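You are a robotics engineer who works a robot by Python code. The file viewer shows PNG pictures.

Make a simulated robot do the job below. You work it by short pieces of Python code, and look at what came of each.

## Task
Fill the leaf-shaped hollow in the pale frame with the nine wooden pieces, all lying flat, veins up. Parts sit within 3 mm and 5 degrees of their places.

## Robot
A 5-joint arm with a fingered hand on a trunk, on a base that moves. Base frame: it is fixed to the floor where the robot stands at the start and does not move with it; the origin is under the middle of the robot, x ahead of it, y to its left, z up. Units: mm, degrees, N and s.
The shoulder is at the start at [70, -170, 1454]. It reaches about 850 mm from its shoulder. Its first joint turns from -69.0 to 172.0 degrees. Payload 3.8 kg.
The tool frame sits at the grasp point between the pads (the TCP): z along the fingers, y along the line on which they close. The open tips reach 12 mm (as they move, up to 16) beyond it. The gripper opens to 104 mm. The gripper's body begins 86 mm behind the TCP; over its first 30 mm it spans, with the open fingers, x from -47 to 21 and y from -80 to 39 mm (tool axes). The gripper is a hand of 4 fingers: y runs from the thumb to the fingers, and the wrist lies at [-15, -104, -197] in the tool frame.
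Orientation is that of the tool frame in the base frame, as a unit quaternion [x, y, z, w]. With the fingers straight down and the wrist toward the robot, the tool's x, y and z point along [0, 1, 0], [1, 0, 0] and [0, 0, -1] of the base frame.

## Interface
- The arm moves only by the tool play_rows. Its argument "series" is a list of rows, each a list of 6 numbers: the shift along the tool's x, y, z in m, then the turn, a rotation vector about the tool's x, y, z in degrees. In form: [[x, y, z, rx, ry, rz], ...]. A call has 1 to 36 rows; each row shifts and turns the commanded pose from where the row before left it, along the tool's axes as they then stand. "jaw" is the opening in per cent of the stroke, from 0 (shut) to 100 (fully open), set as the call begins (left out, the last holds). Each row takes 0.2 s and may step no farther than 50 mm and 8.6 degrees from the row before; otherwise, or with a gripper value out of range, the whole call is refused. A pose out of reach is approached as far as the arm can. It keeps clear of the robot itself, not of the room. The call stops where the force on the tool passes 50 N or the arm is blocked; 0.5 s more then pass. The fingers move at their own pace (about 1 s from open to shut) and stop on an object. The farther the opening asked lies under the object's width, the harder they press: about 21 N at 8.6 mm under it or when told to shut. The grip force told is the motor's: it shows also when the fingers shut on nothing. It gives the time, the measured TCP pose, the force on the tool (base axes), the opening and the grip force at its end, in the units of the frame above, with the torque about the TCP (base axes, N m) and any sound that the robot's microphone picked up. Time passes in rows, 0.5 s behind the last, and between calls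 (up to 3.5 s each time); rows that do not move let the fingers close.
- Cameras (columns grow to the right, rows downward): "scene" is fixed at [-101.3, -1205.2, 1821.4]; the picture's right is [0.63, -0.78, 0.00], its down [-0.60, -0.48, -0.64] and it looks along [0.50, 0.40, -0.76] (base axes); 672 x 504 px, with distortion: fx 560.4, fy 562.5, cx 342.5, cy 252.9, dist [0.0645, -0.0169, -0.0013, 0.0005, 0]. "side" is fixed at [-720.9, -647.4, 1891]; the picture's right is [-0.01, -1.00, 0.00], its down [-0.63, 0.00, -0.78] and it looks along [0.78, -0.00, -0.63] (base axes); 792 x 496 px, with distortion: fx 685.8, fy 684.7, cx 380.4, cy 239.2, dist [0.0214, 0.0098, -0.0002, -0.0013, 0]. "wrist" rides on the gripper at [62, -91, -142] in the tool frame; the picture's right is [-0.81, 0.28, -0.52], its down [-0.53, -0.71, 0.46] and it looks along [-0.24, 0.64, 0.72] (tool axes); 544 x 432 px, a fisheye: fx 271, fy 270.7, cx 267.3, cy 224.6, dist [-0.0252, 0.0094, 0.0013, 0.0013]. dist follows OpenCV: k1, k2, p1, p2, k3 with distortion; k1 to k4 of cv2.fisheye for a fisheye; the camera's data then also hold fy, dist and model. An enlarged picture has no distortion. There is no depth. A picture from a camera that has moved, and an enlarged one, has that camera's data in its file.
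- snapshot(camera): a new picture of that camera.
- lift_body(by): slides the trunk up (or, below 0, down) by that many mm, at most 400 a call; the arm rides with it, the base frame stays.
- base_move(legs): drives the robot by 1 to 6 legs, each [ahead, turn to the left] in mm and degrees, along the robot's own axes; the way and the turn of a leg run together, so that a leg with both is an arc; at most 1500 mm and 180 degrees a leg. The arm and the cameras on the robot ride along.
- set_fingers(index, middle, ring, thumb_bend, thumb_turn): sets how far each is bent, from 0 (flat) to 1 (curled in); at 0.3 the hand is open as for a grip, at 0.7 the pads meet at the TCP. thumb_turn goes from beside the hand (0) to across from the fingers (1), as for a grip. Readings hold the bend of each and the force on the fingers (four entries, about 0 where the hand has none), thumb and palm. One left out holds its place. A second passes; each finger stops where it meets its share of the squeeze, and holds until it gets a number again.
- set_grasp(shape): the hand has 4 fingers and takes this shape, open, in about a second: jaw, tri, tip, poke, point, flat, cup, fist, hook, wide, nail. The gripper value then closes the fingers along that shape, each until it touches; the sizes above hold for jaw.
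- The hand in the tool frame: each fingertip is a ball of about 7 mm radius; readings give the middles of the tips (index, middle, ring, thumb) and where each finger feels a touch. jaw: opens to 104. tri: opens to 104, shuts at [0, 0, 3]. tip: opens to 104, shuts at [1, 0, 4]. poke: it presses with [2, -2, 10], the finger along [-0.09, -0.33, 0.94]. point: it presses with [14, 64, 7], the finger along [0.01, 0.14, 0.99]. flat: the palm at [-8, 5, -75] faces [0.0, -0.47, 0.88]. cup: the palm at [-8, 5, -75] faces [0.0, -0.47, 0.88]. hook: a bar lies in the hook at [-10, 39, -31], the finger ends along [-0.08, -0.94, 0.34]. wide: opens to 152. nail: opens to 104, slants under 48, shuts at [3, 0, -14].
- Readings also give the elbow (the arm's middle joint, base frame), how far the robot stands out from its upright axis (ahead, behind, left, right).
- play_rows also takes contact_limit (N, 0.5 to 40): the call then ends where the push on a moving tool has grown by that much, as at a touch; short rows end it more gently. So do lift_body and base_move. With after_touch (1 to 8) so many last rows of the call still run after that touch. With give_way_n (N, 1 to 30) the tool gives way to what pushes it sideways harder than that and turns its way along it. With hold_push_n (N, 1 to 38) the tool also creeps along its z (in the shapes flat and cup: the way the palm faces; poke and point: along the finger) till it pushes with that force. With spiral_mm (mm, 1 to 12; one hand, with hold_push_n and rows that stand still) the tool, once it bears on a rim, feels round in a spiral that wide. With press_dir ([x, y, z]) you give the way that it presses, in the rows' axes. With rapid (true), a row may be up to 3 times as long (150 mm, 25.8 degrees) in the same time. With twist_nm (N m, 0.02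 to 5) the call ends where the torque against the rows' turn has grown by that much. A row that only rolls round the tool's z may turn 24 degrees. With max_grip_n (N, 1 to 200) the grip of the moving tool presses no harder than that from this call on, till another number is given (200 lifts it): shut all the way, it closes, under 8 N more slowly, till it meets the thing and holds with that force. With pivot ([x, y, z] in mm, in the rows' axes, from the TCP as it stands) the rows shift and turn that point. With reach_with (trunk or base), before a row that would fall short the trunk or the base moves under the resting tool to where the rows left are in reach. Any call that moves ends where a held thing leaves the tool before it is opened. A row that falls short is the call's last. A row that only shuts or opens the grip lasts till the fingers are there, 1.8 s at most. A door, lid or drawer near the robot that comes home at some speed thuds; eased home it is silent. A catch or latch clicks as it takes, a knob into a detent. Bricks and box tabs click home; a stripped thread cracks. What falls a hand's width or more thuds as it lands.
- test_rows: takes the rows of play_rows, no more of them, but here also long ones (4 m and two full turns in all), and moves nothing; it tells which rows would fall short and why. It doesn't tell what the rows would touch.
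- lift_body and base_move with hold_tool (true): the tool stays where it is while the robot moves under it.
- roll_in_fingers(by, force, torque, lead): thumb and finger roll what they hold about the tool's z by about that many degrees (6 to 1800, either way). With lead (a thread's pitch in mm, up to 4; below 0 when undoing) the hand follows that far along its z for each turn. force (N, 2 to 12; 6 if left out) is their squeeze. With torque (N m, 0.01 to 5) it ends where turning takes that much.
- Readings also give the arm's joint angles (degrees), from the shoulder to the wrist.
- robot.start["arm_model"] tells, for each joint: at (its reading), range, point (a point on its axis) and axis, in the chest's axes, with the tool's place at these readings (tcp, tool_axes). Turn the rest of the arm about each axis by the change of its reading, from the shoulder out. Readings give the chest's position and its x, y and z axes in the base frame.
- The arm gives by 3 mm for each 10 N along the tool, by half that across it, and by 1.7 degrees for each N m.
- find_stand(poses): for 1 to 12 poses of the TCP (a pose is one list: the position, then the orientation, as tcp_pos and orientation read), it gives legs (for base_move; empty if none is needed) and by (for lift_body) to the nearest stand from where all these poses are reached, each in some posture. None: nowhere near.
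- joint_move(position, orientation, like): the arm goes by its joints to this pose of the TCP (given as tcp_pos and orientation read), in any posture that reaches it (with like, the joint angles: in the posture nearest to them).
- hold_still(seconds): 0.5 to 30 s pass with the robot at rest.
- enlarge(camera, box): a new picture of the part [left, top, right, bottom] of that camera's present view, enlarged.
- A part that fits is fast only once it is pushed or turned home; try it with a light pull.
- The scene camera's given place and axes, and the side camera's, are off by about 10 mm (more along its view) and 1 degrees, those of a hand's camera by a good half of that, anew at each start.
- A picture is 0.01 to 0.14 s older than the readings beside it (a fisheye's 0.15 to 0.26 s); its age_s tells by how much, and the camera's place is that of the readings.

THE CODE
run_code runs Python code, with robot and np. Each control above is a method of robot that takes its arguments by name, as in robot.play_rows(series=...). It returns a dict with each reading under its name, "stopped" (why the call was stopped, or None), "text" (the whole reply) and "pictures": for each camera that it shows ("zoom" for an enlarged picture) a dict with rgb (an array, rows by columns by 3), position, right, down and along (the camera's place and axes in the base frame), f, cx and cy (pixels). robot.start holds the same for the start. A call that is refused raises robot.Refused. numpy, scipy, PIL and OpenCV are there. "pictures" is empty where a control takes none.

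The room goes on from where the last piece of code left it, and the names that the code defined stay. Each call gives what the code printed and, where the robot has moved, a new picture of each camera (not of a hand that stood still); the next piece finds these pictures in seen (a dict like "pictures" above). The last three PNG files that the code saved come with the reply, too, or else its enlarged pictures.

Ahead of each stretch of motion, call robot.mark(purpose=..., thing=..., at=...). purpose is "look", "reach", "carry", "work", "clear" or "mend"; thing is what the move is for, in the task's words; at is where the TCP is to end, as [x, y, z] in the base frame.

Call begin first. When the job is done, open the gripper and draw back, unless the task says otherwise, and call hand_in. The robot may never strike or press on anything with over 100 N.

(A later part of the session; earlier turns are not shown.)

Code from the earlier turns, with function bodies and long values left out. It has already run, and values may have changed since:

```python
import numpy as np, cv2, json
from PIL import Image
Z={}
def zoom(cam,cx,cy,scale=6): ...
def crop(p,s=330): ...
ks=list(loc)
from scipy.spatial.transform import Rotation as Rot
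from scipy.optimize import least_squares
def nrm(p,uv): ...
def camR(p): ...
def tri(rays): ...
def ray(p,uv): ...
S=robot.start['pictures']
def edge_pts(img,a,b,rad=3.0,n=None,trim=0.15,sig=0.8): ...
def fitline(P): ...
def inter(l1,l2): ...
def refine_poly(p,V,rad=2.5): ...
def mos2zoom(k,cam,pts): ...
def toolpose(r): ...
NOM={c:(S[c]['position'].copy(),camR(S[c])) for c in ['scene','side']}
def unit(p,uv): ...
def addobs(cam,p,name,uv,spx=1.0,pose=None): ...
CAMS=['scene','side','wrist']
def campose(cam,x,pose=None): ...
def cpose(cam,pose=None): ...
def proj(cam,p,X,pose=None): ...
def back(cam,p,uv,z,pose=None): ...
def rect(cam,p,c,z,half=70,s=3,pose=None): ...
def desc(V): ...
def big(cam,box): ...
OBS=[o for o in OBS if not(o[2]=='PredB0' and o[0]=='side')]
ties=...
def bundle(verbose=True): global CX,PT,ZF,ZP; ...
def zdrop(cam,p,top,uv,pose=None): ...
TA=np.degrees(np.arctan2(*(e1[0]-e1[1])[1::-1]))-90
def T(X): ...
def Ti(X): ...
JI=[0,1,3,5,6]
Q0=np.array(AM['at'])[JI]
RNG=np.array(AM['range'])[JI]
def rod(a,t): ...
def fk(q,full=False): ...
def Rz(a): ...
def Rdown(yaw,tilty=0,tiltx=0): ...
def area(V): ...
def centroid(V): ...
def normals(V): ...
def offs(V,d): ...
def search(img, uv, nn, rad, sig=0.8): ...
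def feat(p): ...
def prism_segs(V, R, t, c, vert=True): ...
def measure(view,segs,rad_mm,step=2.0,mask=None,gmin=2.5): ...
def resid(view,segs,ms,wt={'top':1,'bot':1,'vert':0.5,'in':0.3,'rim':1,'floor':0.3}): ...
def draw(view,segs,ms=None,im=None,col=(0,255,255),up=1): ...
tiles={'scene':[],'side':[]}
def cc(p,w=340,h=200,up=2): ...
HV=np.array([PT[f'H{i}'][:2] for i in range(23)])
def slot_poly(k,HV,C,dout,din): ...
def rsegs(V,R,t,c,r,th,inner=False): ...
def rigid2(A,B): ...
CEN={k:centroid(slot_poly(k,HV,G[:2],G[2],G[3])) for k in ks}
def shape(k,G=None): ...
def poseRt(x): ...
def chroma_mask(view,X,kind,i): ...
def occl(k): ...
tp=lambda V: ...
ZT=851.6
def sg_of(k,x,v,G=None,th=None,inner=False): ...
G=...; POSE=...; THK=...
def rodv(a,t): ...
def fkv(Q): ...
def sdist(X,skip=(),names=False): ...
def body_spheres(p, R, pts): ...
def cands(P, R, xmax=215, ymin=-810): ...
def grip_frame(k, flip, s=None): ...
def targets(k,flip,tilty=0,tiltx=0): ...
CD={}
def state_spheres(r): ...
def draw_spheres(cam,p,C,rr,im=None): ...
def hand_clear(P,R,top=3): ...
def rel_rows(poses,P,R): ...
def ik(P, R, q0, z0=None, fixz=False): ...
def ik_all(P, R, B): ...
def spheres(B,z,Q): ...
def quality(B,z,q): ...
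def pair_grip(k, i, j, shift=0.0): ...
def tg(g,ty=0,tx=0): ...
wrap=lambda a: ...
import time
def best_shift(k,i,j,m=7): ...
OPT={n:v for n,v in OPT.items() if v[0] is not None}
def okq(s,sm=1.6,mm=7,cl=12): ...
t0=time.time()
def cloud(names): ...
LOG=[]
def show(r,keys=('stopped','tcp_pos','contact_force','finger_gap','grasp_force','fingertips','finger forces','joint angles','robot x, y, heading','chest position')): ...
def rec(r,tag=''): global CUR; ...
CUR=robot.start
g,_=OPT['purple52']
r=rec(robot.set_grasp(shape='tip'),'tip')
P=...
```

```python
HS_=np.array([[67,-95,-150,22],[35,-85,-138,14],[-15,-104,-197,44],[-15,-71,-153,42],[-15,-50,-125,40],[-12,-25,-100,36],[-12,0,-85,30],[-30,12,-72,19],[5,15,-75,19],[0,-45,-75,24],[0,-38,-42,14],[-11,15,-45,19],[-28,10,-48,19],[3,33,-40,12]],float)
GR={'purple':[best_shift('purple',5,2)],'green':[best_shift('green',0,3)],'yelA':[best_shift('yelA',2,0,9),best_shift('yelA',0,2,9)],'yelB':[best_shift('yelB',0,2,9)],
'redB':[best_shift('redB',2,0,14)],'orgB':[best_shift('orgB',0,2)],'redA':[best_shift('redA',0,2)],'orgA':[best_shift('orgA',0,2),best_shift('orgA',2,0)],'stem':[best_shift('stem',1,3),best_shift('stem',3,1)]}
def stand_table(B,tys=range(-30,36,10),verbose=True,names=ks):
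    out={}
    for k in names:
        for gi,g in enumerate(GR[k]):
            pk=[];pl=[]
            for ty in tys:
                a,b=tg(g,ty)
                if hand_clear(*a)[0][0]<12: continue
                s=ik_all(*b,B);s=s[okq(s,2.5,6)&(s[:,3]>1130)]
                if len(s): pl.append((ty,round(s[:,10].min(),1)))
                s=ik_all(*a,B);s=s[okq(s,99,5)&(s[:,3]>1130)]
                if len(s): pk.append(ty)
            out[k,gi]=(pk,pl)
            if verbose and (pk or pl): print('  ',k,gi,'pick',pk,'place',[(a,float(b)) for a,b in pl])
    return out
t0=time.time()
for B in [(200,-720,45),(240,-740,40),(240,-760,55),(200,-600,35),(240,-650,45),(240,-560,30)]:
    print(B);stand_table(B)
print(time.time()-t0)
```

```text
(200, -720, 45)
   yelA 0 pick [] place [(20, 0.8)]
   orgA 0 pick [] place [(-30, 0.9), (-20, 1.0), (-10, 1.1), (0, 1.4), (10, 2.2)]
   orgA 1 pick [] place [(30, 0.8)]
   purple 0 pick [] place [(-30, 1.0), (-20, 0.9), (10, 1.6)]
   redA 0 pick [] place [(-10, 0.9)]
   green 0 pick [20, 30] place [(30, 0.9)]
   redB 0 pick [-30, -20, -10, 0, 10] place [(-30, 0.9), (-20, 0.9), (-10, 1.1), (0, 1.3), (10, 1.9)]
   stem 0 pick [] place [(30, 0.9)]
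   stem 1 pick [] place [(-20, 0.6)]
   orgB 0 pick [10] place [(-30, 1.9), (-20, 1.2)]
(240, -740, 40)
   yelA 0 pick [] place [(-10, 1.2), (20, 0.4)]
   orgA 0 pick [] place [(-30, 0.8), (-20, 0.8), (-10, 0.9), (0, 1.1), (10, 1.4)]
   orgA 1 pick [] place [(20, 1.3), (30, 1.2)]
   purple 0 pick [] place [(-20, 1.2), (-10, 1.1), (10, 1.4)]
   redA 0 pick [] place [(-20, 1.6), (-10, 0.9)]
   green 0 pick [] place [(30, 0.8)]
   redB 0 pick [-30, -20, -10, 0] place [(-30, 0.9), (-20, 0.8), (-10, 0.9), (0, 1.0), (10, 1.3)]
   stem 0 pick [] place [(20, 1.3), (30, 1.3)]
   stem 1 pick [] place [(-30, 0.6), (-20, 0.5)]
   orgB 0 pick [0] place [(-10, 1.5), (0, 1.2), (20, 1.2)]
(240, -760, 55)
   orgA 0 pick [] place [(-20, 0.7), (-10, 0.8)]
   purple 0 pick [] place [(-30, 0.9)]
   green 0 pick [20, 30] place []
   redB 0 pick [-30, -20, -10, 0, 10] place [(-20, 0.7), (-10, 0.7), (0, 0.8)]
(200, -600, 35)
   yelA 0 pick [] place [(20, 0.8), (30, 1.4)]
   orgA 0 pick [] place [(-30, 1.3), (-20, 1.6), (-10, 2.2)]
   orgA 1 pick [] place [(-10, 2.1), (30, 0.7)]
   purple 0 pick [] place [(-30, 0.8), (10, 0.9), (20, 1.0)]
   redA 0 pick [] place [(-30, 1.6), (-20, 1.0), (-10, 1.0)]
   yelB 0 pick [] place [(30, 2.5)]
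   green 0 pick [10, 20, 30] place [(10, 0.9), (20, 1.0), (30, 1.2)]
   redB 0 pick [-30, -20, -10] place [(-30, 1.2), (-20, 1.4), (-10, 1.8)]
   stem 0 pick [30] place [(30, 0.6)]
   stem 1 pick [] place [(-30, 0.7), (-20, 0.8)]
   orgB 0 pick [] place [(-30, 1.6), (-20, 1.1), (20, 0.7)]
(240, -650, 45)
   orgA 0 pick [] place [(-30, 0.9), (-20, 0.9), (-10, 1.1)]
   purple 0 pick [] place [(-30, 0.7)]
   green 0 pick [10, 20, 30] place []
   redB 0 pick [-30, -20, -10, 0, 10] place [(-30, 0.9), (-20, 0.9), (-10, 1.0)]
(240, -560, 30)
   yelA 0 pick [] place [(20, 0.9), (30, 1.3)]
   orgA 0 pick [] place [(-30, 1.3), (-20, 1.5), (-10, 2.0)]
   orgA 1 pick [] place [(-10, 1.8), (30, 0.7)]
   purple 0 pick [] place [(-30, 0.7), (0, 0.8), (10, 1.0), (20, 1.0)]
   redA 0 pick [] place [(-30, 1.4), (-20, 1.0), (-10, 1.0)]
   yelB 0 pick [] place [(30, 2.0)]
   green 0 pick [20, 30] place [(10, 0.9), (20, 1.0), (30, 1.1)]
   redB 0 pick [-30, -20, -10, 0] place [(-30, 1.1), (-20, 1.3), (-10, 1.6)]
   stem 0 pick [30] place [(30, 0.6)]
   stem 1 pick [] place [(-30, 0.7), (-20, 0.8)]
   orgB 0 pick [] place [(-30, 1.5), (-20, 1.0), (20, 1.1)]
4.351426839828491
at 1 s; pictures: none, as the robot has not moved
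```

```python
from scipy.optimize import minimize
def stand(r=None):
    r=r or CUR;c=np.array(r['chest position']);A=np.array(r['chest axes'])
    return np.r_[T(c)[:2],np.degrees(np.arctan2(A[0,1],A[0,0]))-TA],c[2]
def qnow(r=None): return np.array((r or CUR)['joint angles'])[JI]
HELD=None  # (n,4) spheres in tool frame
def tipsph(gap=None):
    g=(CUR['finger_gap'] if gap is None else gap)/2+7
    s=np.array([[1,g,5,9],[0,-g,5,9],[2,g+6,-15,11],[0,-g-6,-18,12]],float)
    return s if HELD is None else np.vstack([s,HELD])
def clearance(B,z,Q,gap=None,detail=False,floor=True):
    C,rr,p,R=spheres(B,z,Q);s=tipsph(gap);C=np.concatenate([C,p[:,None]+np.einsum('nij,kj->nki',R,s[:,:3])],1);rr=np.r_[rr,s[:,3]]
    if detail:
        D=sdist(C,names=True);return sorted([(round(float((d-rr).min())),n,int((d-rr).min(0).argmin()),int((d-rr).min(1).argmin())) for n,d in D.items()])[:3]
    return (sdist(C,skip=() if floor else('table','frame'))-rr).min(1)
def bez(ctrl,s):
    P=np.array(ctrl,float)[None].repeat(len(s),0)
    while P.shape[1]>1: P=P[:,:-1]*(1-s)[:,None,None]+P[:,1:]*s[:,None,None]
    return P[:,0]
def plan_arm(B,z,qa,qb,want=35,gap=None,starts=None):
    s=np.linspace(0,1,25);ce=clearance(B,z,np.array([qa,qb]),gap)
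    need=np.minimum(want,np.minimum(ce[0]-1+s*120,ce[1]-1+(1-s)*120))
    def ctrl(x): return [qa,qa+(qb-qa)/3+x[:5],qa+2*(qb-qa)/3+x[5:],qb]
    def res(x):
        Q=bez(ctrl(x),s);p,R,_,_=fkv(Q)
        return np.r_[np.maximum(need-clearance(B,z,Q,gap),0)*3,np.maximum(0,3-np.minimum(Q-RNG[:,0],RNG[:,1]-Q)).ravel()*10,np.linalg.norm(np.diff(p,axis=0),axis=1)*0.25,x*0.2]
    best=None
    for x0 in starts or [np.zeros(10),np.tile([10,10,15,0,0.],2),np.tile([-15,0,30,0,0.],2)]:
        o=least_squares(res,x0,diff_step=None,x_scale=10,max_nfev=40)
        if best is None or o.cost<best.cost: best=o
        if np.max(need-clearance(B,z,bez(ctrl(o.x),s),gap))<3: break
    c=ctrl(best.x);Q=bez(c,np.linspace(0,1,60))
    print('arm path: clearance',clearance(B,z,Q,gap,True),'len',round(np.linalg.norm(np.diff(fkv(Q)[0],axis=0),axis=1).sum()),'short',round(np.max(need-clearance(B,z,bez(c,s),gap))))
    return c
def path_q(c,vmm=40,vdeg=7.5,nmin=2):
    s=np.linspace(0,1,200);Q=bez(c,s);p,R,_,_=fkv(Q)
    d=np.maximum(np.linalg.norm(np.diff(p,axis=0),axis=1)/vmm,np.degrees(Rot.from_matrix(R[:-1].transpose(0,2,1)@R[1:]).magnitude())/vdeg);d=np.maximum(d,abs(np.diff(Q,axis=0)).max(1)/9)+1e-9
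    cum=np.r_[0,np.cumsum(d)];L=cum[-1];n=max(nmin,int(np.ceil(L))+2) if L>1 else max(nmin,int(np.ceil(L*3)))
    v=np.minimum(1,np.minimum(np.arange(n)+1,n-np.arange(n))/3.);u=np.cumsum(v)/v.sum()
    return bez(c,np.interp(u*L,cum,s))
QC=Q0.copy()   # commanded joints
def go_q(c,jaw=None,test=False,**kw):
    global QC
    Q=path_q(c,**{k:kw.pop(k) for k in list(kw) if k in('vmm','vdeg','nmin')});rows=rel_rows([fk(q) for q in Q],*fk(QC))
    if test: print(len(rows),robot.test_rows(series=rows[:36])['text'][:200]);return
    if jaw is not None: kw['jaw']=float(jaw)
    for i in range(0,len(rows),36):
        r=rec(robot.play_rows(series=rows[i:i+36],**kw),'rows')
        if r['stopped']: print('STOPPED',r['text']);QC=qnow();return r
    QC=Q[-1].copy();LOG[-1][1]['QC']=QC.copy();print('rows',len(rows),'q-qc',qnow()-QC);return r
def to_robot(P,R,B): Rh=Rz(B[2]);return Rh.T@(P-[B[0],B[1],0]),Rh.T@R
B,z=stand();print(B,z)
g=GR['purple'][0]
for ty in(-14,-13,-12,-11):
    (P,R),pl=tg(g,ty);s=ik_all(P,R,B);print(ty,s)
    for Bp in [(200,-600,30),(200,-650,30),(200,-700,30),(220,-700,35),(200,-560,22)]: print('    ',ik_all(*pl,Bp))
```

```text
[ 0.19 -1.32 21.19] 1455.7
-14 [[   0.19   -1.32   21.19 1319.52    6.47   16.34  103.7   -74.26    3.77   39.34    3.9    39.53   95.49]]
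     [[ 200.   -600.     30.   1496.66   -8.86   36.34   69.97  -41.99   45.43   57.14    1.23   20.49  143.43]]
     [[ 200.   -650.     30.   1443.56  -10.38   36.84   86.4   -57.19   46.46   55.62    1.2    17.57  143.43]]
     [[ 200.   -700.     30.   1383.17   -8.02   36.08   99.82  -72.52   44.86   42.48    1.4    16.6   143.43]]
     [[ 220.   -700.     35.   1407.46  -17.66   40.55  100.56  -68.71   56.14   43.44    1.13   14.93  143.43]]
     [[ 200.   -560.     22.   1522.78    3.04   30.49   55.05  -32.61   30.81   53.05    1.55   25.34  143.43]]
-13 [[   0.19   -1.32   21.19 1353.08    5.32   15.6    98.36  -67.76    4.27   38.6     3.81   41.19   93.39]]
     [[ 200.   -600.     30.   1509.01   -7.65   35.33   66.31  -38.74   44.93   58.33    1.31   21.84  145.83]]
     [[ 200.   -650.     30.   1454.26  -10.04   36.09   84.06  -54.55   46.52   55.96    1.23   18.33  145.83]]
     [[ 200.   -700.     30.   1394.01   -8.25   35.52   98.01  -69.95   45.33   45.05    1.39   17.    145.83]]
     [[ 220.   -700.     35.   1415.32  -17.77   40.07   99.15  -66.55   56.54   44.85    1.14   15.39  145.83]]
     [[ 200.   -560.     22.   1541.66    6.01   29.17   47.23  -26.96   29.56   45.23    1.71   27.94  145.83]]
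-12 [[   0.19   -1.32   21.19 1388.46    4.81   14.76   91.98  -60.83    4.55   37.76    3.84   44.24   91.28]]
     [[ 200.   -600.     30.   1522.26   -6.14   34.25   62.04  -35.15   44.27   57.25    1.41   23.49  148.25]]
     [[ 200.   -650.     30.   1465.32   -9.58   35.31   81.53  -51.81   46.5    56.42    1.27   19.21  148.25]]
     [[ 200.   -700.     30.   1404.92   -8.41   34.93   96.1   -67.34   45.73   47.66    1.39   17.46  148.25]]
     [[ 220.   -700.     35.   1423.21  -17.83   39.58   97.69  -64.37   56.91   46.31    1.15   15.9   148.25]]
     [[ 200.   -560.     22.   1563.13   10.96   27.65   35.33  -19.03   27.45   33.33    1.99   32.35  148.25]]
-11 [[   0.19   -1.32   21.19 1426.95    5.1    13.78   84.04  -53.11    4.59   36.78    3.99   49.13   89.16]]
     [[ 200.   -600.     30.   1536.68   -4.2    33.08   56.91  -31.08   43.39   54.91    1.54   25.58  150.69]]
     [[ 200.   -650.     30.   1476.83   -9.     34.49   78.74  -48.92   46.41   57.      1.32   20.22  150.69]]
     [[ 200.   -700.     30.   1415.93   -8.49   34.32   94.08  -64.68   46.07   49.92    1.39   18.02  150.69]]
     [[ 220.   -700.     35.   1431.16  -17.84   39.06   96.15  -62.15   57.23   47.85    1.17   16.48  150.69]]
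     []
at 1 s; pictures: none, as the robot has not moved
```

```python
def pinch_pose(Xp,R,pt): return Xp-R@np.array(pt,float)
def pick_target(g,ty,tx=0,d=4.0,pt=(0.5,0,6.5),dyaw=0):
    k=g['k'];x=POSE[k];X=T(np.r_[x[:2]+Rz(x[3])[:2,:2]@g['c'],x[2]-d]);R=Rdown(g['yaw']+x[3]-TA+dyaw,ty,tx);return pinch_pose(X,R,pt),R
P,R=pick_target(g,-14);s=ik_all(P,R,B)[0];print(s)
qb=s[4:9];c=plan_arm(B,z,QC,qb,want=40,gap=80);print(np.array(c));go_q(c,test=True)
Q=bez(c,np.linspace(0,1,12));print(np.c_[spheres(B,z,Q)[2],clearance(B,z,Q,80)])
```

```text
[   0.19   -1.32   21.19 1314.69    6.68   16.31  104.36  -75.12    3.7    39.31    3.95   39.7    96.5 ]
arm path: clearance [(9, 'leaves', 26, 0), (54, 'b4', 26, 6), (74, 'b3', 27, 32)] len 345 short 0
[[-53.    88.52  82.3    7.7   88.51]
 [-27.96  81.8  104.93 -19.65  59.31]
 [-13.22  34.59 119.97 -44.39  33.36]
 [  6.68  16.31 104.36 -75.12   3.7 ]]
13 every row is in reach
fingertips at the last pose, as now bent (base frame): [[572.0, -300.0, 1008.0], [511.0, -294.0, 1055.0], [506.0, -307.0, 1066.0], [455.0, -291.0, 1010.0]]
[[ 529.79 -397.68 1007.5     8.5 ]
 [ 558.96 -363.44 1025.3    32.12]
 [ 577.55 -333.47 1039.86   32.24]
 [ 589.07 -306.25 1050.64   38.89]
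 [ 595.98 -280.7  1057.59   43.26]
 [ 599.85 -255.95 1060.71   44.71]
 [ 601.62 -231.19 1059.91   43.33]
 [ 601.72 -205.56 1055.21   39.67]
 [ 600.29 -178.28 1046.99   45.66]
 [ 597.25 -149.13 1036.17   64.35]
 [ 592.46 -119.04 1024.25   88.95]
 [ 585.89  -90.65 1013.05  113.38]]
at 1 s; pictures: scene, wrist, side
```

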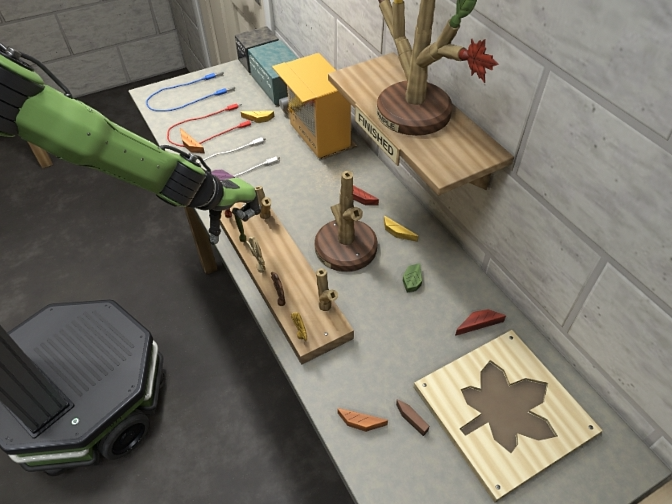

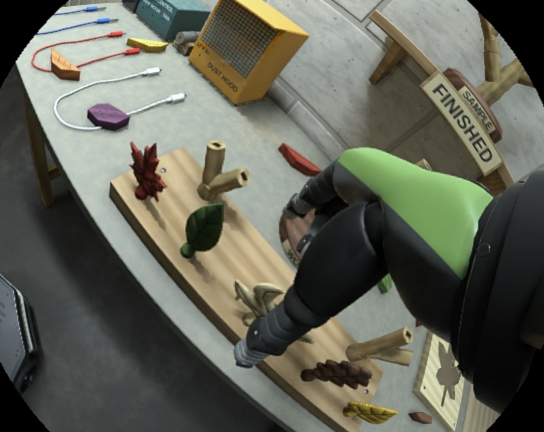

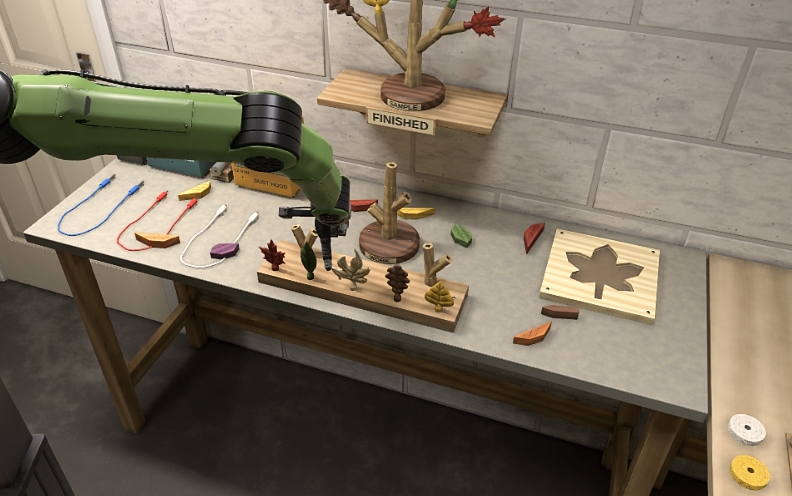

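```python
r=go_q(c,jaw=54);show(r)
def model_tcp(r=None,q=None):
    r=r or CUR;A=np.array(r['chest axes']).T;p,R=fk(qnow(r) if q is None else q);return A@p+r['chest position'],A@R
def tcp_err(r=None,q=None):
    r=r or CUR;p,R=model_tcp(r,q);P_,R_=toolpose(r);return P_-p,np.degrees(Rot.from_matrix(R_@R.T).as_rotvec())
print(tcp_err(),tcp_err(q=QC),tcp_err(robot.start))
def wzoom(X,halfpx=45,pose=None):
    pose=pose or toolpose(CUR);uv=proj('wrist',S['wrist'],X,pose)[0];w=halfpx;h=halfpx*0.8
    l=np.clip(uv[0]-w,0,544-2*w);t=np.clip(uv[1]-h,0,432-2*h)
    return robot.enlarge(camera='wrist',box=[int(l),int(t),int(l+2*w),int(t+2*h)])['pictures']['zoom']
def fzoom(cam,X,scale=6): uv=proj(cam,S[cam],X)[0];return zoom(cam,uv[0],uv[1],scale)
def wpose(p):
    # tool pose from the picture's own camera data (finer than the quaternion)
    R=camR(p)@NOM['wrist'][1].T;return p['position']-R@NOM['wrist'][0],R
vw=[]
for k in ['purple','orgA','yelA']:
    p=wzoom(POSE[k][:3],50);vw.append(draw(('wrist',p,wpose(p)),sg_of(k,POSE[k],('wrist',p,wpose(p)))));Z[k,'w1']=p
print(wpose(p),toolpose(CUR))
Image.fromarray(np.hstack(vw)).save('w.png')
```

```text
rows 13 q-qc [-0.08  0.19 -0.06  0.12  0.  ]
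{'stopped': None, 'tcp_pos': [514.0, -297.2, 1011.9], 'contact_force': [-0.5, 0.3, 0.0], 'finger_gap': 56.0, 'grasp_force': 0.1, 'fingertips': [[1.0, 34.6, 3.7], [-9.3, -3.6, -46.3], [-25.9, -7.3, -54.8], [0.6, -35.3, 2.3]], 'finger forces': [0.0, 0.1, 0.0, 0.0, 0.0, 0.0], 'joint angles': [6.6, 16.5, 0.0, 104.3, 0.0, -75.0, 3.7], 'robot x, y, heading': [-1.4, 1.0, 0.0], 'chest position': [-0.1, 0.0, 1456.3]}
(array([ 0.73, -0.48, -1.3 ]), array([0.04, 0.03, 0.12])) (array([ 0.39, -2.18, -1.65]), array([-0.15,  0.05,  0.12])) (array([ 0.81,  0.46, -1.35]), array([-0.01,  0.01,  0.  ]))
(array([ 513.42, -297.71, 1011.62]), array([[ 0.08,  1.  , -0.02],
       [ 0.97, -0.09, -0.24],
       [-0.25,  0.  , -0.97]])) (array([ 514. , -297.2, 1011.9]), array([[ 0.08,  1.  , -0.02],
       [ 0.97, -0.09, -0.24],
       [-0.24, -0.  , -0.97]]))
at 4 s; pictures: scene, wrist, side, w.png
```

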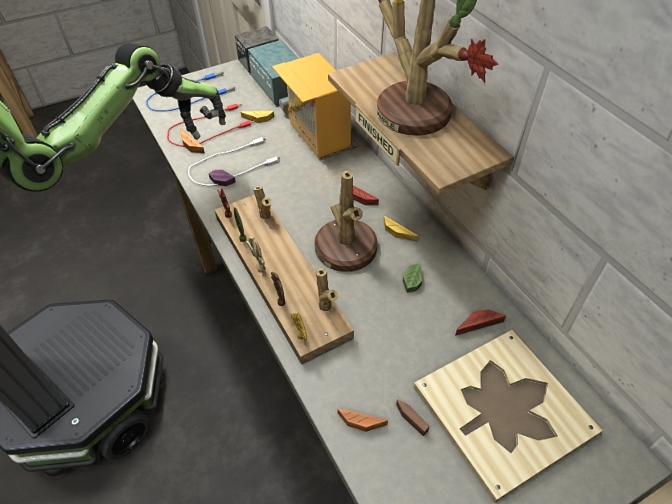

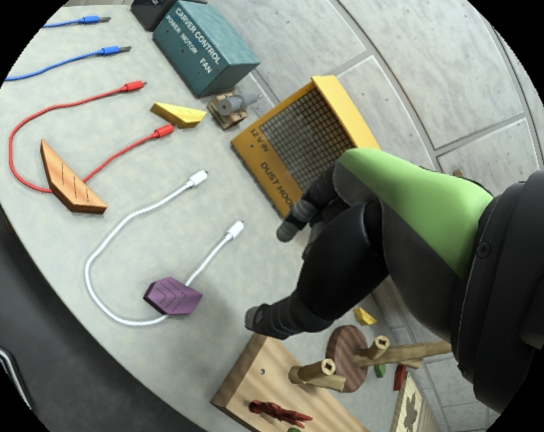

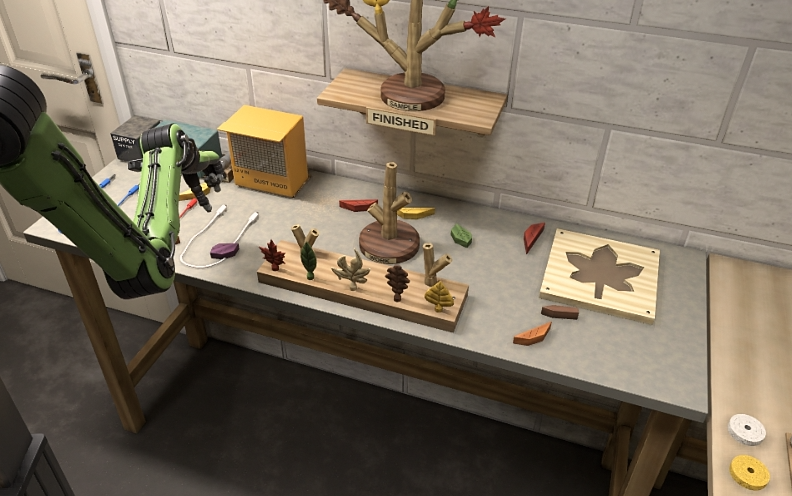

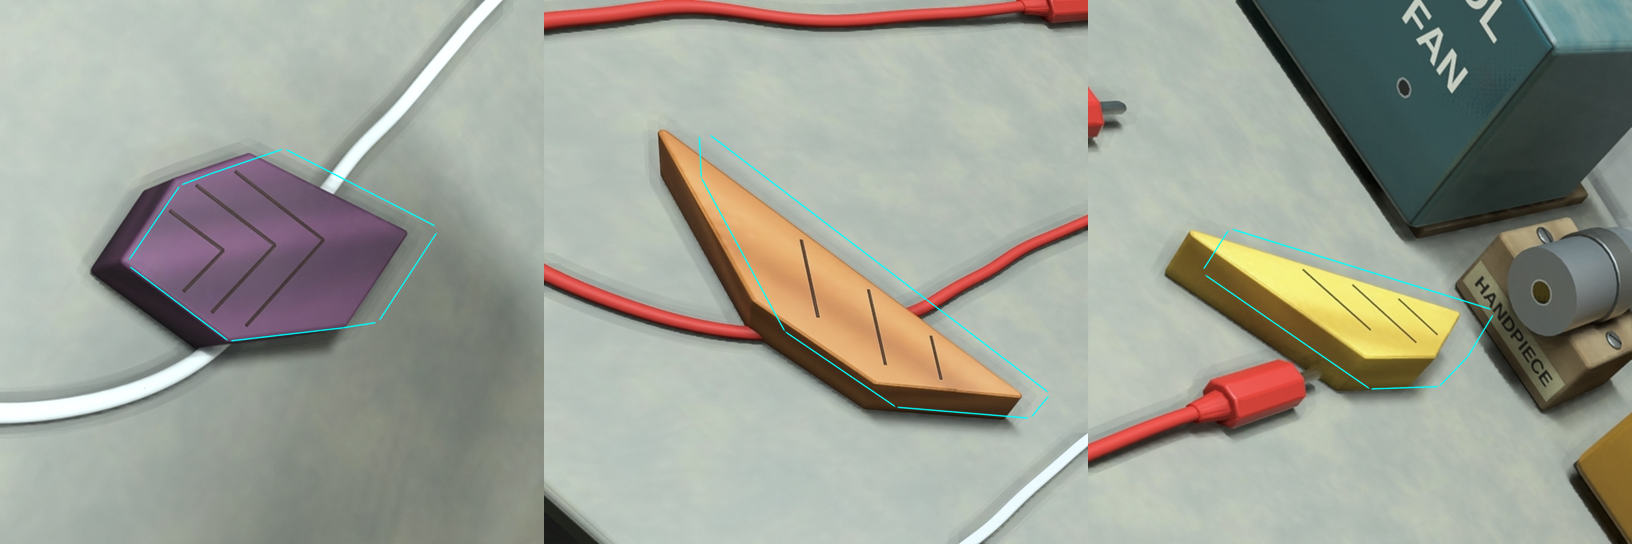

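```python
STOPS={0:dict(r={k:v for k,v in robot.start.items() if k!='pictures'},pose=toolpose(robot.start)),1:dict(r=LOG[-1][1],pose=toolpose(CUR))}
def tips_world(r=None):
    r=r or CUR;P,R=toolpose(r);return P+np.array(r['fingertips'])@R.T
tw=tips_world();ims=[]
def mark_tips(cam,p,pose=None,r=None,idx=(0,3),up=1):
    im=cv2.resize(p['rgb'],None,fx=up,fy=up,interpolation=cv2.INTER_CUBIC)
    for X in tips_world(r)[list(idx)]:
        c,R=cpose(cam,pose);d=X-c;d/=np.linalg.norm(d);a=np.cross(d,[0.3,0.2,1]);a/=np.linalg.norm(a);b=np.cross(d,a);t=np.linspace(0,2*np.pi,40)[:,None]
        uv=(proj(cam,p,X+7*(a*np.cos(t)+b*np.sin(t)),pose)+.5)*up-.5;cv2.polylines(im,[np.int32(uv*16)],False,(255,0,255),1,cv2.LINE_AA,4)
    return im
for cam in ['scene','side']:
    Z['t1',cam]=fzoom(cam,tw[[0,3]].mean(0));ims.append(mark_tips(cam,Z['t1',cam])[:498])
Image.fromarray(np.hstack(ims)).save('t.png')
Z['t1i','wrist']=wzoom(tw[0],45);Z['t1t','wrist']=wzoom(tw[3],45)
Image.fromarray(np.hstack([mark_tips('wrist',Z[n,'wrist'],toolpose(CUR)) for n in('t1i','t1t')])).save('t2.png')
Z['tree1','wrist']=big('wrist',[230,300,450,431]);Image.fromarray(Z['tree1','wrist']['rgb']).save('t3.png')
Z['purple','scene1']=fzoom('scene',POSE['purple'][:3]);Z['redA','side1']=fzoom('side',POSE['redA'][:3])
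print({a:(b if a!='rgb' else b.shape) for a,b in Z['t1i','wrist'].items()})
```

```text
{'position': array([ 433. , -194.6, 1135. ]), 'right': array([ 0.22, -0.68,  0.7 ]), 'down': array([-0.77, -0.56, -0.31]), 'along': array([ 0.61, -0.47, -0.64]), 'f': 1599.1, 'cx': 175.2, 'cy': 220.4, 'age_s': 0.211, 'rgb': (544, 544, 3)}
at 4 s; pictures: t.png, t2.png, t3.png
```

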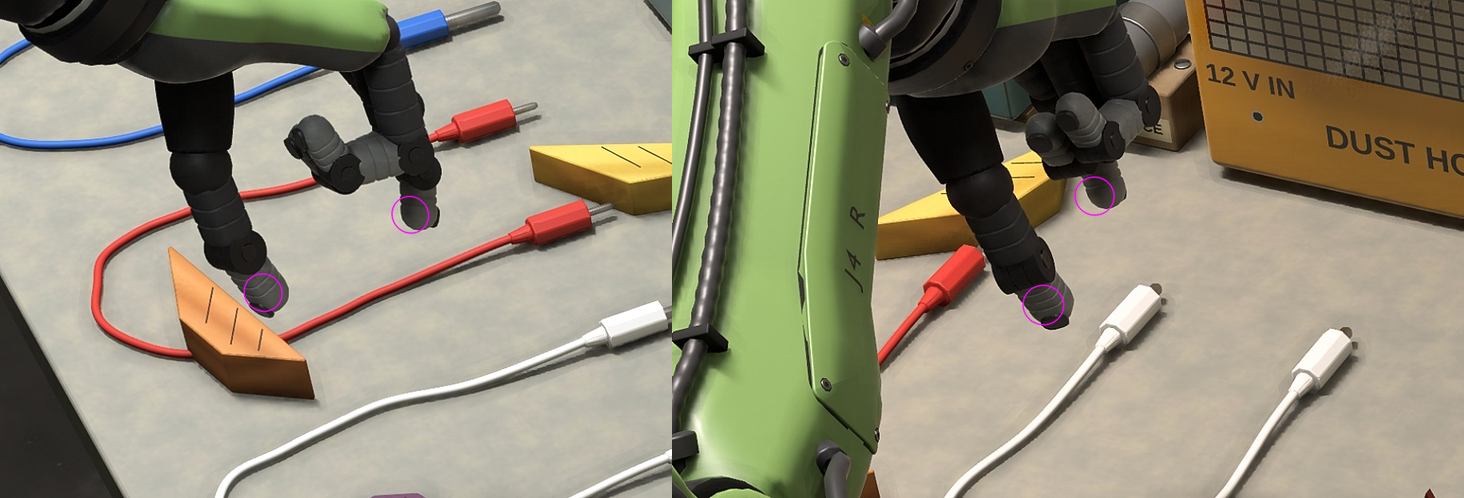

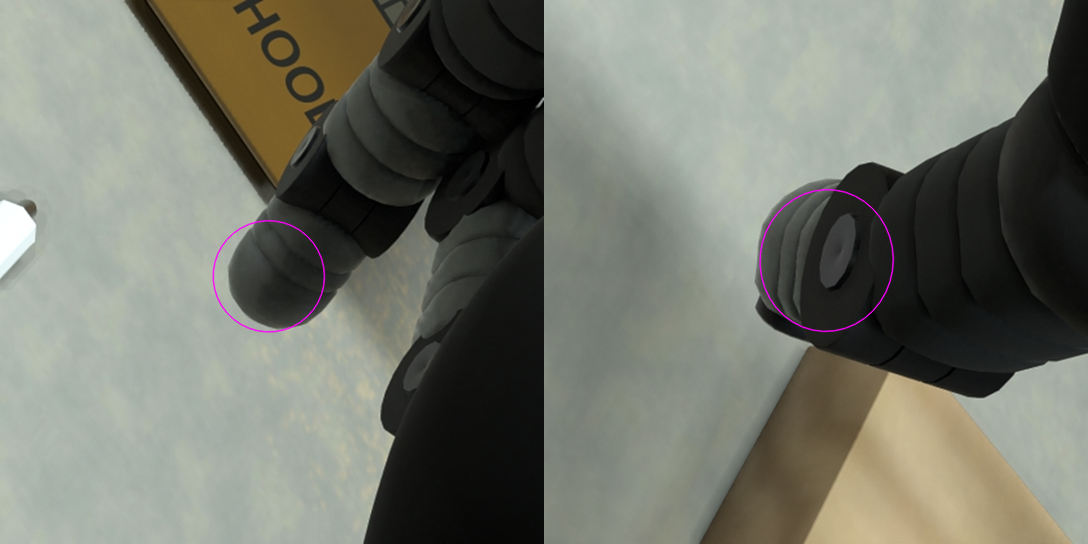

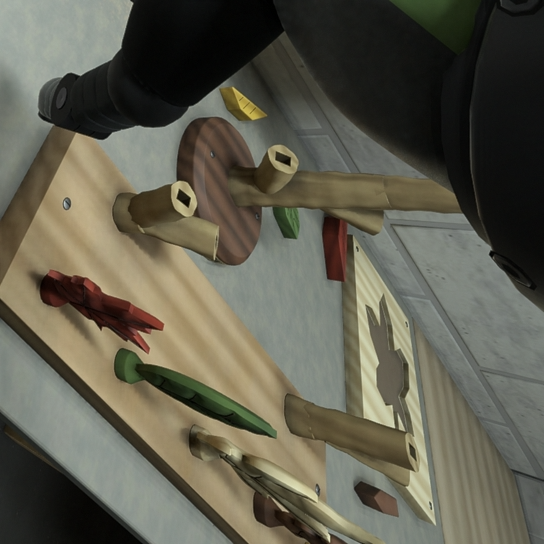

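```python
from scipy.sparse import lil_matrix
def coarse(view,segs,R=60):
    cam,p,pose=view;F=feat(p);gx=cv2.Sobel(F,cv2.CV_32F,1,0);gy=cv2.Sobel(F,cv2.CV_32F,0,1);H,W=F.shape[:2];sc=np.zeros((2*R+1,2*R+1))
    for A,B_,k,i in segs:
        uv=proj(cam,p,A+np.linspace(.1,.9,max(3,int(np.linalg.norm(B_-A)/3)))[:,None]*(B_-A),pose);t=uv[-1]-uv[0];t/=np.linalg.norm(t)
        g=cv2.GaussianBlur(np.sqrt(np.linalg.norm(-t[1]*gx+t[0]*gy,axis=2)).astype(np.float32),(0,0),2.0);g=np.pad(g,2*R+2)
        for u,v in np.round(uv).astype(int):
            if -R<u<W+R and -R<v<H+R: sc+=g[v+R+2:v+3*R+3,u+R+2:u+3*R+3]
    j,i=np.unravel_index(sc.argmax(),sc.shape);return np.array([i-R,j-R],float)
def lines(view,segs,rad_mm,duv=(0,0),mask=None,gmin=1.5,step=1.5):
    # per edge: robust image line -> (kind,i,s0,s1,plane normal in camera frame, n, uv pts)
    cam,p,pose=view;out=[];c,Rc=cpose(cam,pose);rng=np.random.default_rng(0)
    for A,B_,kind,i in segs:
        L=np.linalg.norm(B_-A);n=max(5,int(L/step));m=min(2.0/L,0.2);s=np.linspace(m,1-m,n);X=A+s[:,None]*(B_-A);uv=proj(cam,p,X,pose)+duv
        tt=uv[-1]-uv[0];Lp=np.linalg.norm(tt)
        if Lp<8: continue
        tt/=Lp;nn=np.array([-tt[1],tt[0]]);e=np.cross(B_-A,X.mean(0)-c);e/=np.linalg.norm(e);ppm=abs(np.diff(proj(cam,p,np.array([X.mean(0),X.mean(0)+e]),pose),axis=0)[0]@nn)
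        off,g=search(feat(p),uv,nn,rad_mm*ppm,sig=max(0.8,0.12*ppm));ok=g>gmin/max(1,0.2*ppm)
        if mask is not None: ok&=mask(view,X,kind,i)
        if ok.sum()<4: continue
        ss,oo=s[ok],off[ok];tol=max(0.5,0.1*ppm);a,b=np.triu_indices(len(ss),2)
        if len(a)>300: j=rng.choice(len(a),300,replace=False);a,b=a[j],b[j]
        sl=(oo[b]-oo[a])/(ss[b]-ss[a]);inl=abs(oo[a,None]+sl[:,None]*(ss-ss[a,None])-oo)<tol
        sc=inl.sum(1)*(abs(sl)/Lp<(0.04+0.04*rad_mm));inl=inl[sc.argmax()]
        if sc.max()<max(4,0.25*n if L<30 else 6): continue
        pf=np.polyfit(ss[inl],oo[inl],1);s01=np.array([ss[inl].min(),ss[inl].max()]);q=proj(cam,p,A+s01[:,None]*(B_-A),pose)+duv+np.polyval(pf,s01)[:,None]*nn
        d=unit(p,q);mm=np.cross(d[0],d[1]);mm/=np.linalg.norm(mm)
        out.append((kind,i,s01,(uv[ok]+oo[:,None]*nn)[inl],mm,inl.sum()*L/n))
    return out
def lres(view,segs,ls):
    c,R=cpose(view[0],view[2]);D={(k,i):(A,B_) for A,B_,k,i in segs};r=[]
    for kind,i,s01,uv,mm,L in ls:
        if (kind,i) not in D: r.append(np.zeros(2));continue
        A,B_=D[kind,i];r.append((A+s01[:,None]*(B_-A)-c)@(R@mm)*min(1,np.sqrt(L/20))*{'in':0.3,'vert':0.7,'floor':0.5}.get(kind,1))
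    return np.concatenate(r) if r else np.zeros(0)
HV0=HV.copy();HC0=G[:2].copy();HX=np.zeros(4)  # dx,dy,rot,scale(%)
def set_hollow(hx):
    global HV,G,CEN
    f=lambda V:(V-HC0)@Rz(hx[2])[:2,:2].T*(1+hx[3]/100)+HC0+hx[:2]
    HV=f(HV0);G=G.copy();G[:2]=f(HC0);CEN={k:centroid(slot_poly(k,HV,G[:2],G[2],G[3])) for k in ks}
def rim_segs(zf=None,hv=None):
    hv=HV if hv is None else hv;zf=ZF if zf is None else zf
    return [(np.r_[hv[i],zf],np.r_[hv[(i+1)%23],zf],'rim',i) for i in range(23)]
TIPS=[] # cam, stop, finger idx, unit dir, sigma mm
def addtip(cam,p,stop,fi,uv,sg=0.5): TIPS.append((cam,stop,fi,unit(p,uv)[0],sg))
for cam,key,st,fi,uv,sg in [('scene','hand',0,3,(183,409),.8),('scene','hand',0,2,(501,238),.5),('scene','hand',0,1,(467,225),.5),('side','hand',0,3,(414,408),.8),('side','hand',0,1,(464,188),.5),('side','hand',0,2,(512,178),.5),
  ('wrist','fing',0,1,(251,427),.4),('wrist','fing',0,0,(186,381),.4),('wrist','thumb',0,3,(285,295),1.2),('wrist','t1i',1,0,(283,274),.3),('wrist','t1t',1,3,(280,252),.7),
  ('scene','t1',1,0,(418,211),.5),('scene','t1',1,3,(268,293),.7),('side','t1',1,0,(433,190),.5),('side','t1',1,3,(379,305),.7)]: addtip(cam,Z[key,cam],st,fi,uv,sg)
EV=[] # object, cam, picture, stop, mask
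for k in ks:
    for c_ in['scene','side']:
        if (k,c_)==('purple','scene'): EV.append([k,c_,Z['purple','scene1'],None,None])
        elif (k,c_)==('redA','side'): EV.append([k,c_,Z['redA','side1'],None,None])
        else: EV.append([k,c_,Z[k,c_],None,occl(k)])
for c_ in['scene','side']: EV.append(['rim',c_,Z['frame',c_],None,None])
for k in['purple','orgA','yelA']: EV.append([k,'wrist',Z[k,'w1'],1,None])
EV+=[['purple','wrist',Z['l2','wrist'],0,None],['orgA','wrist',Z['l2','wrist'],0,None],['yelA','wrist',Z['l3','wrist'],0,None],['redA','wrist',Z['fing','wrist'],0,lambda v,X,k,i:proj(v[0],v[1],X,v[2])[:,0]<285],['orgB','wrist',Z['frame','wrist'],0,None],['stem','wrist',Z['frame','wrist'],0,None],['yelB','wrist',Z['tree1','wrist'],1,None],['stem','wrist',Z['tree1','wrist'],1,None]]
for s_ in STOPS.values(): s_['d']=np.zeros(6)
def spose(st,d=None):
    if st is None: return None
    P_,R_=STOPS[st]['pose'];d=STOPS[st]['d'] if d is None else d;return P_+d[:3],Rot.from_rotvec(np.radians(d[3:])).as_matrix()@R_
POSE0=POSE   # table poses
def ev_segs(e,view): return rim_segs() if e[0]=='rim' else sg_of(e[0],POSE0[e[0]],view)
def ev_measure(rad,co=0,only=None):
    for e in EV:
        if only is not None and not only(e): continue
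        v=(e[1],e[2],spose(e[3]));sg=ev_segs(e,v);duv=coarse(v,sg,co) if co and e[1]=='wrist' else np.zeros(2)
        e[5:]=[lines(v,sg,rad,duv,e[4])]
TIES=[n for n in PT if n in ties and n!='Frack_fr'];TOBS={n:[(o[0],o[3]) for o in OBS if o[2]==n] for n in TIES}
def gbundle(nf=8,verbose=True):
    global CX,ZF,ZT,THK
    sts=sorted(STOPS);nk=len(ks)
    def setx(x):
        global CX,ZF,ZT
        CX={c:x[6*i:6*i+6] for i,c in enumerate(CAMS)};ZF,ZT=x[18:20];HX[:]=x[20:24];set_hollow(HX)
        for j,k in enumerate(ks): a=x[24+4*j:28+4*j];THK[k]=a[3];POSE0[k]=np.r_[a[:2],ZT+a[3],a[2],0,0]
        for j,s_ in enumerate(sts): STOPS[s_]['d']=x[24+4*nk+6*j:30+4*nk+6*j]
    x0=np.r_[CX['scene'],CX['side'],CX['wrist'],ZF,ZT,HX,np.concatenate([[*POSE0[k][:2],POSE0[k][3],THK[k]] for k in ks]),np.concatenate([STOPS[s_]['d'] for s_ in sts])]
    def blocks():
        b=[]
        for e in EV:
            v=(e[1],e[2],spose(e[3]));dist=np.linalg.norm(cpose(v[0],v[2])[0]-(np.r_[HC0,ZF] if e[0]=='rim' else POSE0[e[0]][:3]))
            b.append(lres(v,ev_segs(e,v),e[5])/(0.15 if e[1]!='wrist' else 0.1+(dist/600)**2*0.3))
        for cam,st,fi,d,sg in TIPS:
            ps=spose(st);X=ps[0]+ps[1]@np.array(STOPS[st]['r']['fingertips'][fi]);c_,R_=cpose(cam,ps);v=R_.T@(X-c_);b.append((v-d*np.linalg.norm(v))/np.hypot(sg,.3))
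        t=[]
        for n in TIES:
            (c1,d1),(c2,d2)=[(cpose(c_)[0],cpose(c_)[1]@d) for c_,d in TOBS[n]];m=np.cross(d1,d2);t.append((c1-c2)@m/np.linalg.norm(m)/1.0)
        return b+[np.array(t)]
    def f(x):
        setx(x);r=np.concatenate(blocks());r=np.sign(r)*np.sqrt(8*np.log1p(r*r/8) if ROB else 4*(np.sqrt(1+r*r/2)-1))
        return np.r_[r,x[:6]/[6,6,12,.6,.6,.6],x[6:12]/[6,6,12,.6,.6,.6],x[12:18]/[3.5,3.5,7,.5,.5,.5],x[24+4*nk:]/np.tile([.6,.6,.6,.2,.2,.2],len(sts))]
    nb=[len(b) for b in blocks()];N=len(f(x0));Sp=lil_matrix((N,len(x0)),dtype=int);o=0
    meta=[(e[0],e[1],e[3]) for e in EV]+[(None,t[0],t[1]) for t in TIPS]+[(None,None,None)]
    for n,(ob,cam,st) in zip(nb,meta):
        cols=list(range(12)) if cam is None else list(range(6*CAMS.index(cam),6*CAMS.index(cam)+6))
        if ob: cols+=list(range(18,24))
        if ob in ks: cols+=list(range(24+4*ks.index(ob),28+4*ks.index(ob)))
        if st is not None: cols+=list(range(24+4*nk+6*sts.index(st),30+4*nk+6*sts.index(st)))
        for cc_ in cols: Sp[o:o+n,cc_]=1
        o+=n
    for j in list(range(18))+list(range(24+4*nk,len(x0))): Sp[o,j]=1;o+=1
    from scipy.optimize._numdiff import approx_derivative,group_columns
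    grp=group_columns(Sp)
    s=least_squares(f,x0,jac=lambda x:approx_derivative(f,x,method='2-point',abs_step=1e-4,sparsity=(Sp,grp)).toarray(),x_scale='jac',max_nfev=nf);setx(s.x)
    if verbose:
        sd=np.sqrt(np.diag(np.linalg.inv(s.jac.T@s.jac)));b=blocks()
        print(CX,'ZF,ZT',round(ZF,2),round(ZT,2),'HX',HX,'sd',sd[12:24],'cost',round(s.cost),N)
        print([(m[0],m[1][:2],m[2],len(x)//2,round(float(np.sqrt(np.mean(x**2))),1)) for m,x in zip(meta,b) if len(x) and (m[1]=='wrist' or m[0] is None or np.sqrt(np.mean(x**2))>1.3) and m[1]])
        print({s_:STOPS[s_]['d'] for s_ in sts})
t0=time.time();ROB=False
ev_measure(1.0,only=lambda e:e[1]!='wrist');ev_measure(1.5,60,only=lambda e:e[1]=='wrist')
gbundle();print(time.time()-t0)
def ev_show(sel,name='ev.png'):
    ims=[]
    for e in EV:
        if sel(e): v=(e[1],e[2],spose(e[3]));ims.append(cv2.resize(draw(v,ev_segs(e,v),e[5]),(500,500) if e[1]=='wrist' else (500,500)))
    ims+=[ims[0]*0]*(-len(ims)%3);Image.fromarray(np.vstack([np.hstack(ims[i:i+3]) for i in range(0,len(ims),3)])).save(name)
ev_show(lambda e:e[1]=='wrist')
```

```text
{'scene': array([  8.55,   1.89, -16.12,  -0.18,  -0.7 ,  -0.88]), 'side': array([ 4.54,  2.43,  4.85, -0.07,  0.19,  0.1 ]), 'wrist': array([-5.71,  3.84, -1.08, -0.12,  0.49,  0.05])} ZF,ZT 868.25 848.46 HX [ 3.71 -2.85  0.33  0.57] sd [0.56 0.55 0.6  0.14 0.14 0.14 0.64 0.65 1.52 1.7  0.12 0.23] cost 139 543
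[('rim', 'si', None, 23, 1.3), ('purple', 'wr', 1, 8, 0.5), ('orgA', 'wr', 1, 4, 0.9), ('yelA', 'wr', 1, 6, 0.4), ('purple', 'wr', 0, 8, 0.4), ('orgA', 'wr', 0, 6, 0.6), ('yelA', 'wr', 0, 6, 0.4), ('redA', 'wr', 0, 4, 0.5), ('orgB', 'wr', 0, 6, 0.9), ('stem', 'wr', 0, 7, 1.2), ('yelB', 'wr', 1, 6, 1.0), ('stem', 'wr', 1, 6, 0.6), (None, 'sc', 0, 1, 0.9), (None, 'sc', 0, 1, 2.1), (None, 'sc', 0, 1, 1.3), (None, 'si', 0, 1, 0.6), (None, 'si', 0, 1, 0.5), (None, 'si', 0, 1, 0.6), (None, 'wr', 0, 1, 0.8), (None, 'wr', 0, 1, 0.7), (None, 'wr', 0, 1, 0.3), (None, 'wr', 1, 1, 2.2), (None, 'wr', 1, 1, 0.7), (None, 'sc', 1, 1, 0.2), (None, 'sc', 1, 1, 1.2), (None, 'si', 1, 1, 1.6), (None, 'si', 1, 1, 2.6)]
{0: array([-0.36,  1.4 , -1.13,  0.02,  0.3 ,  0.24]), 1: array([ 0.35, -1.26,  1.14, -0.2 , -0.68, -0.32])}
43.30566906929016
at 4 s; pictures: ev.png
```

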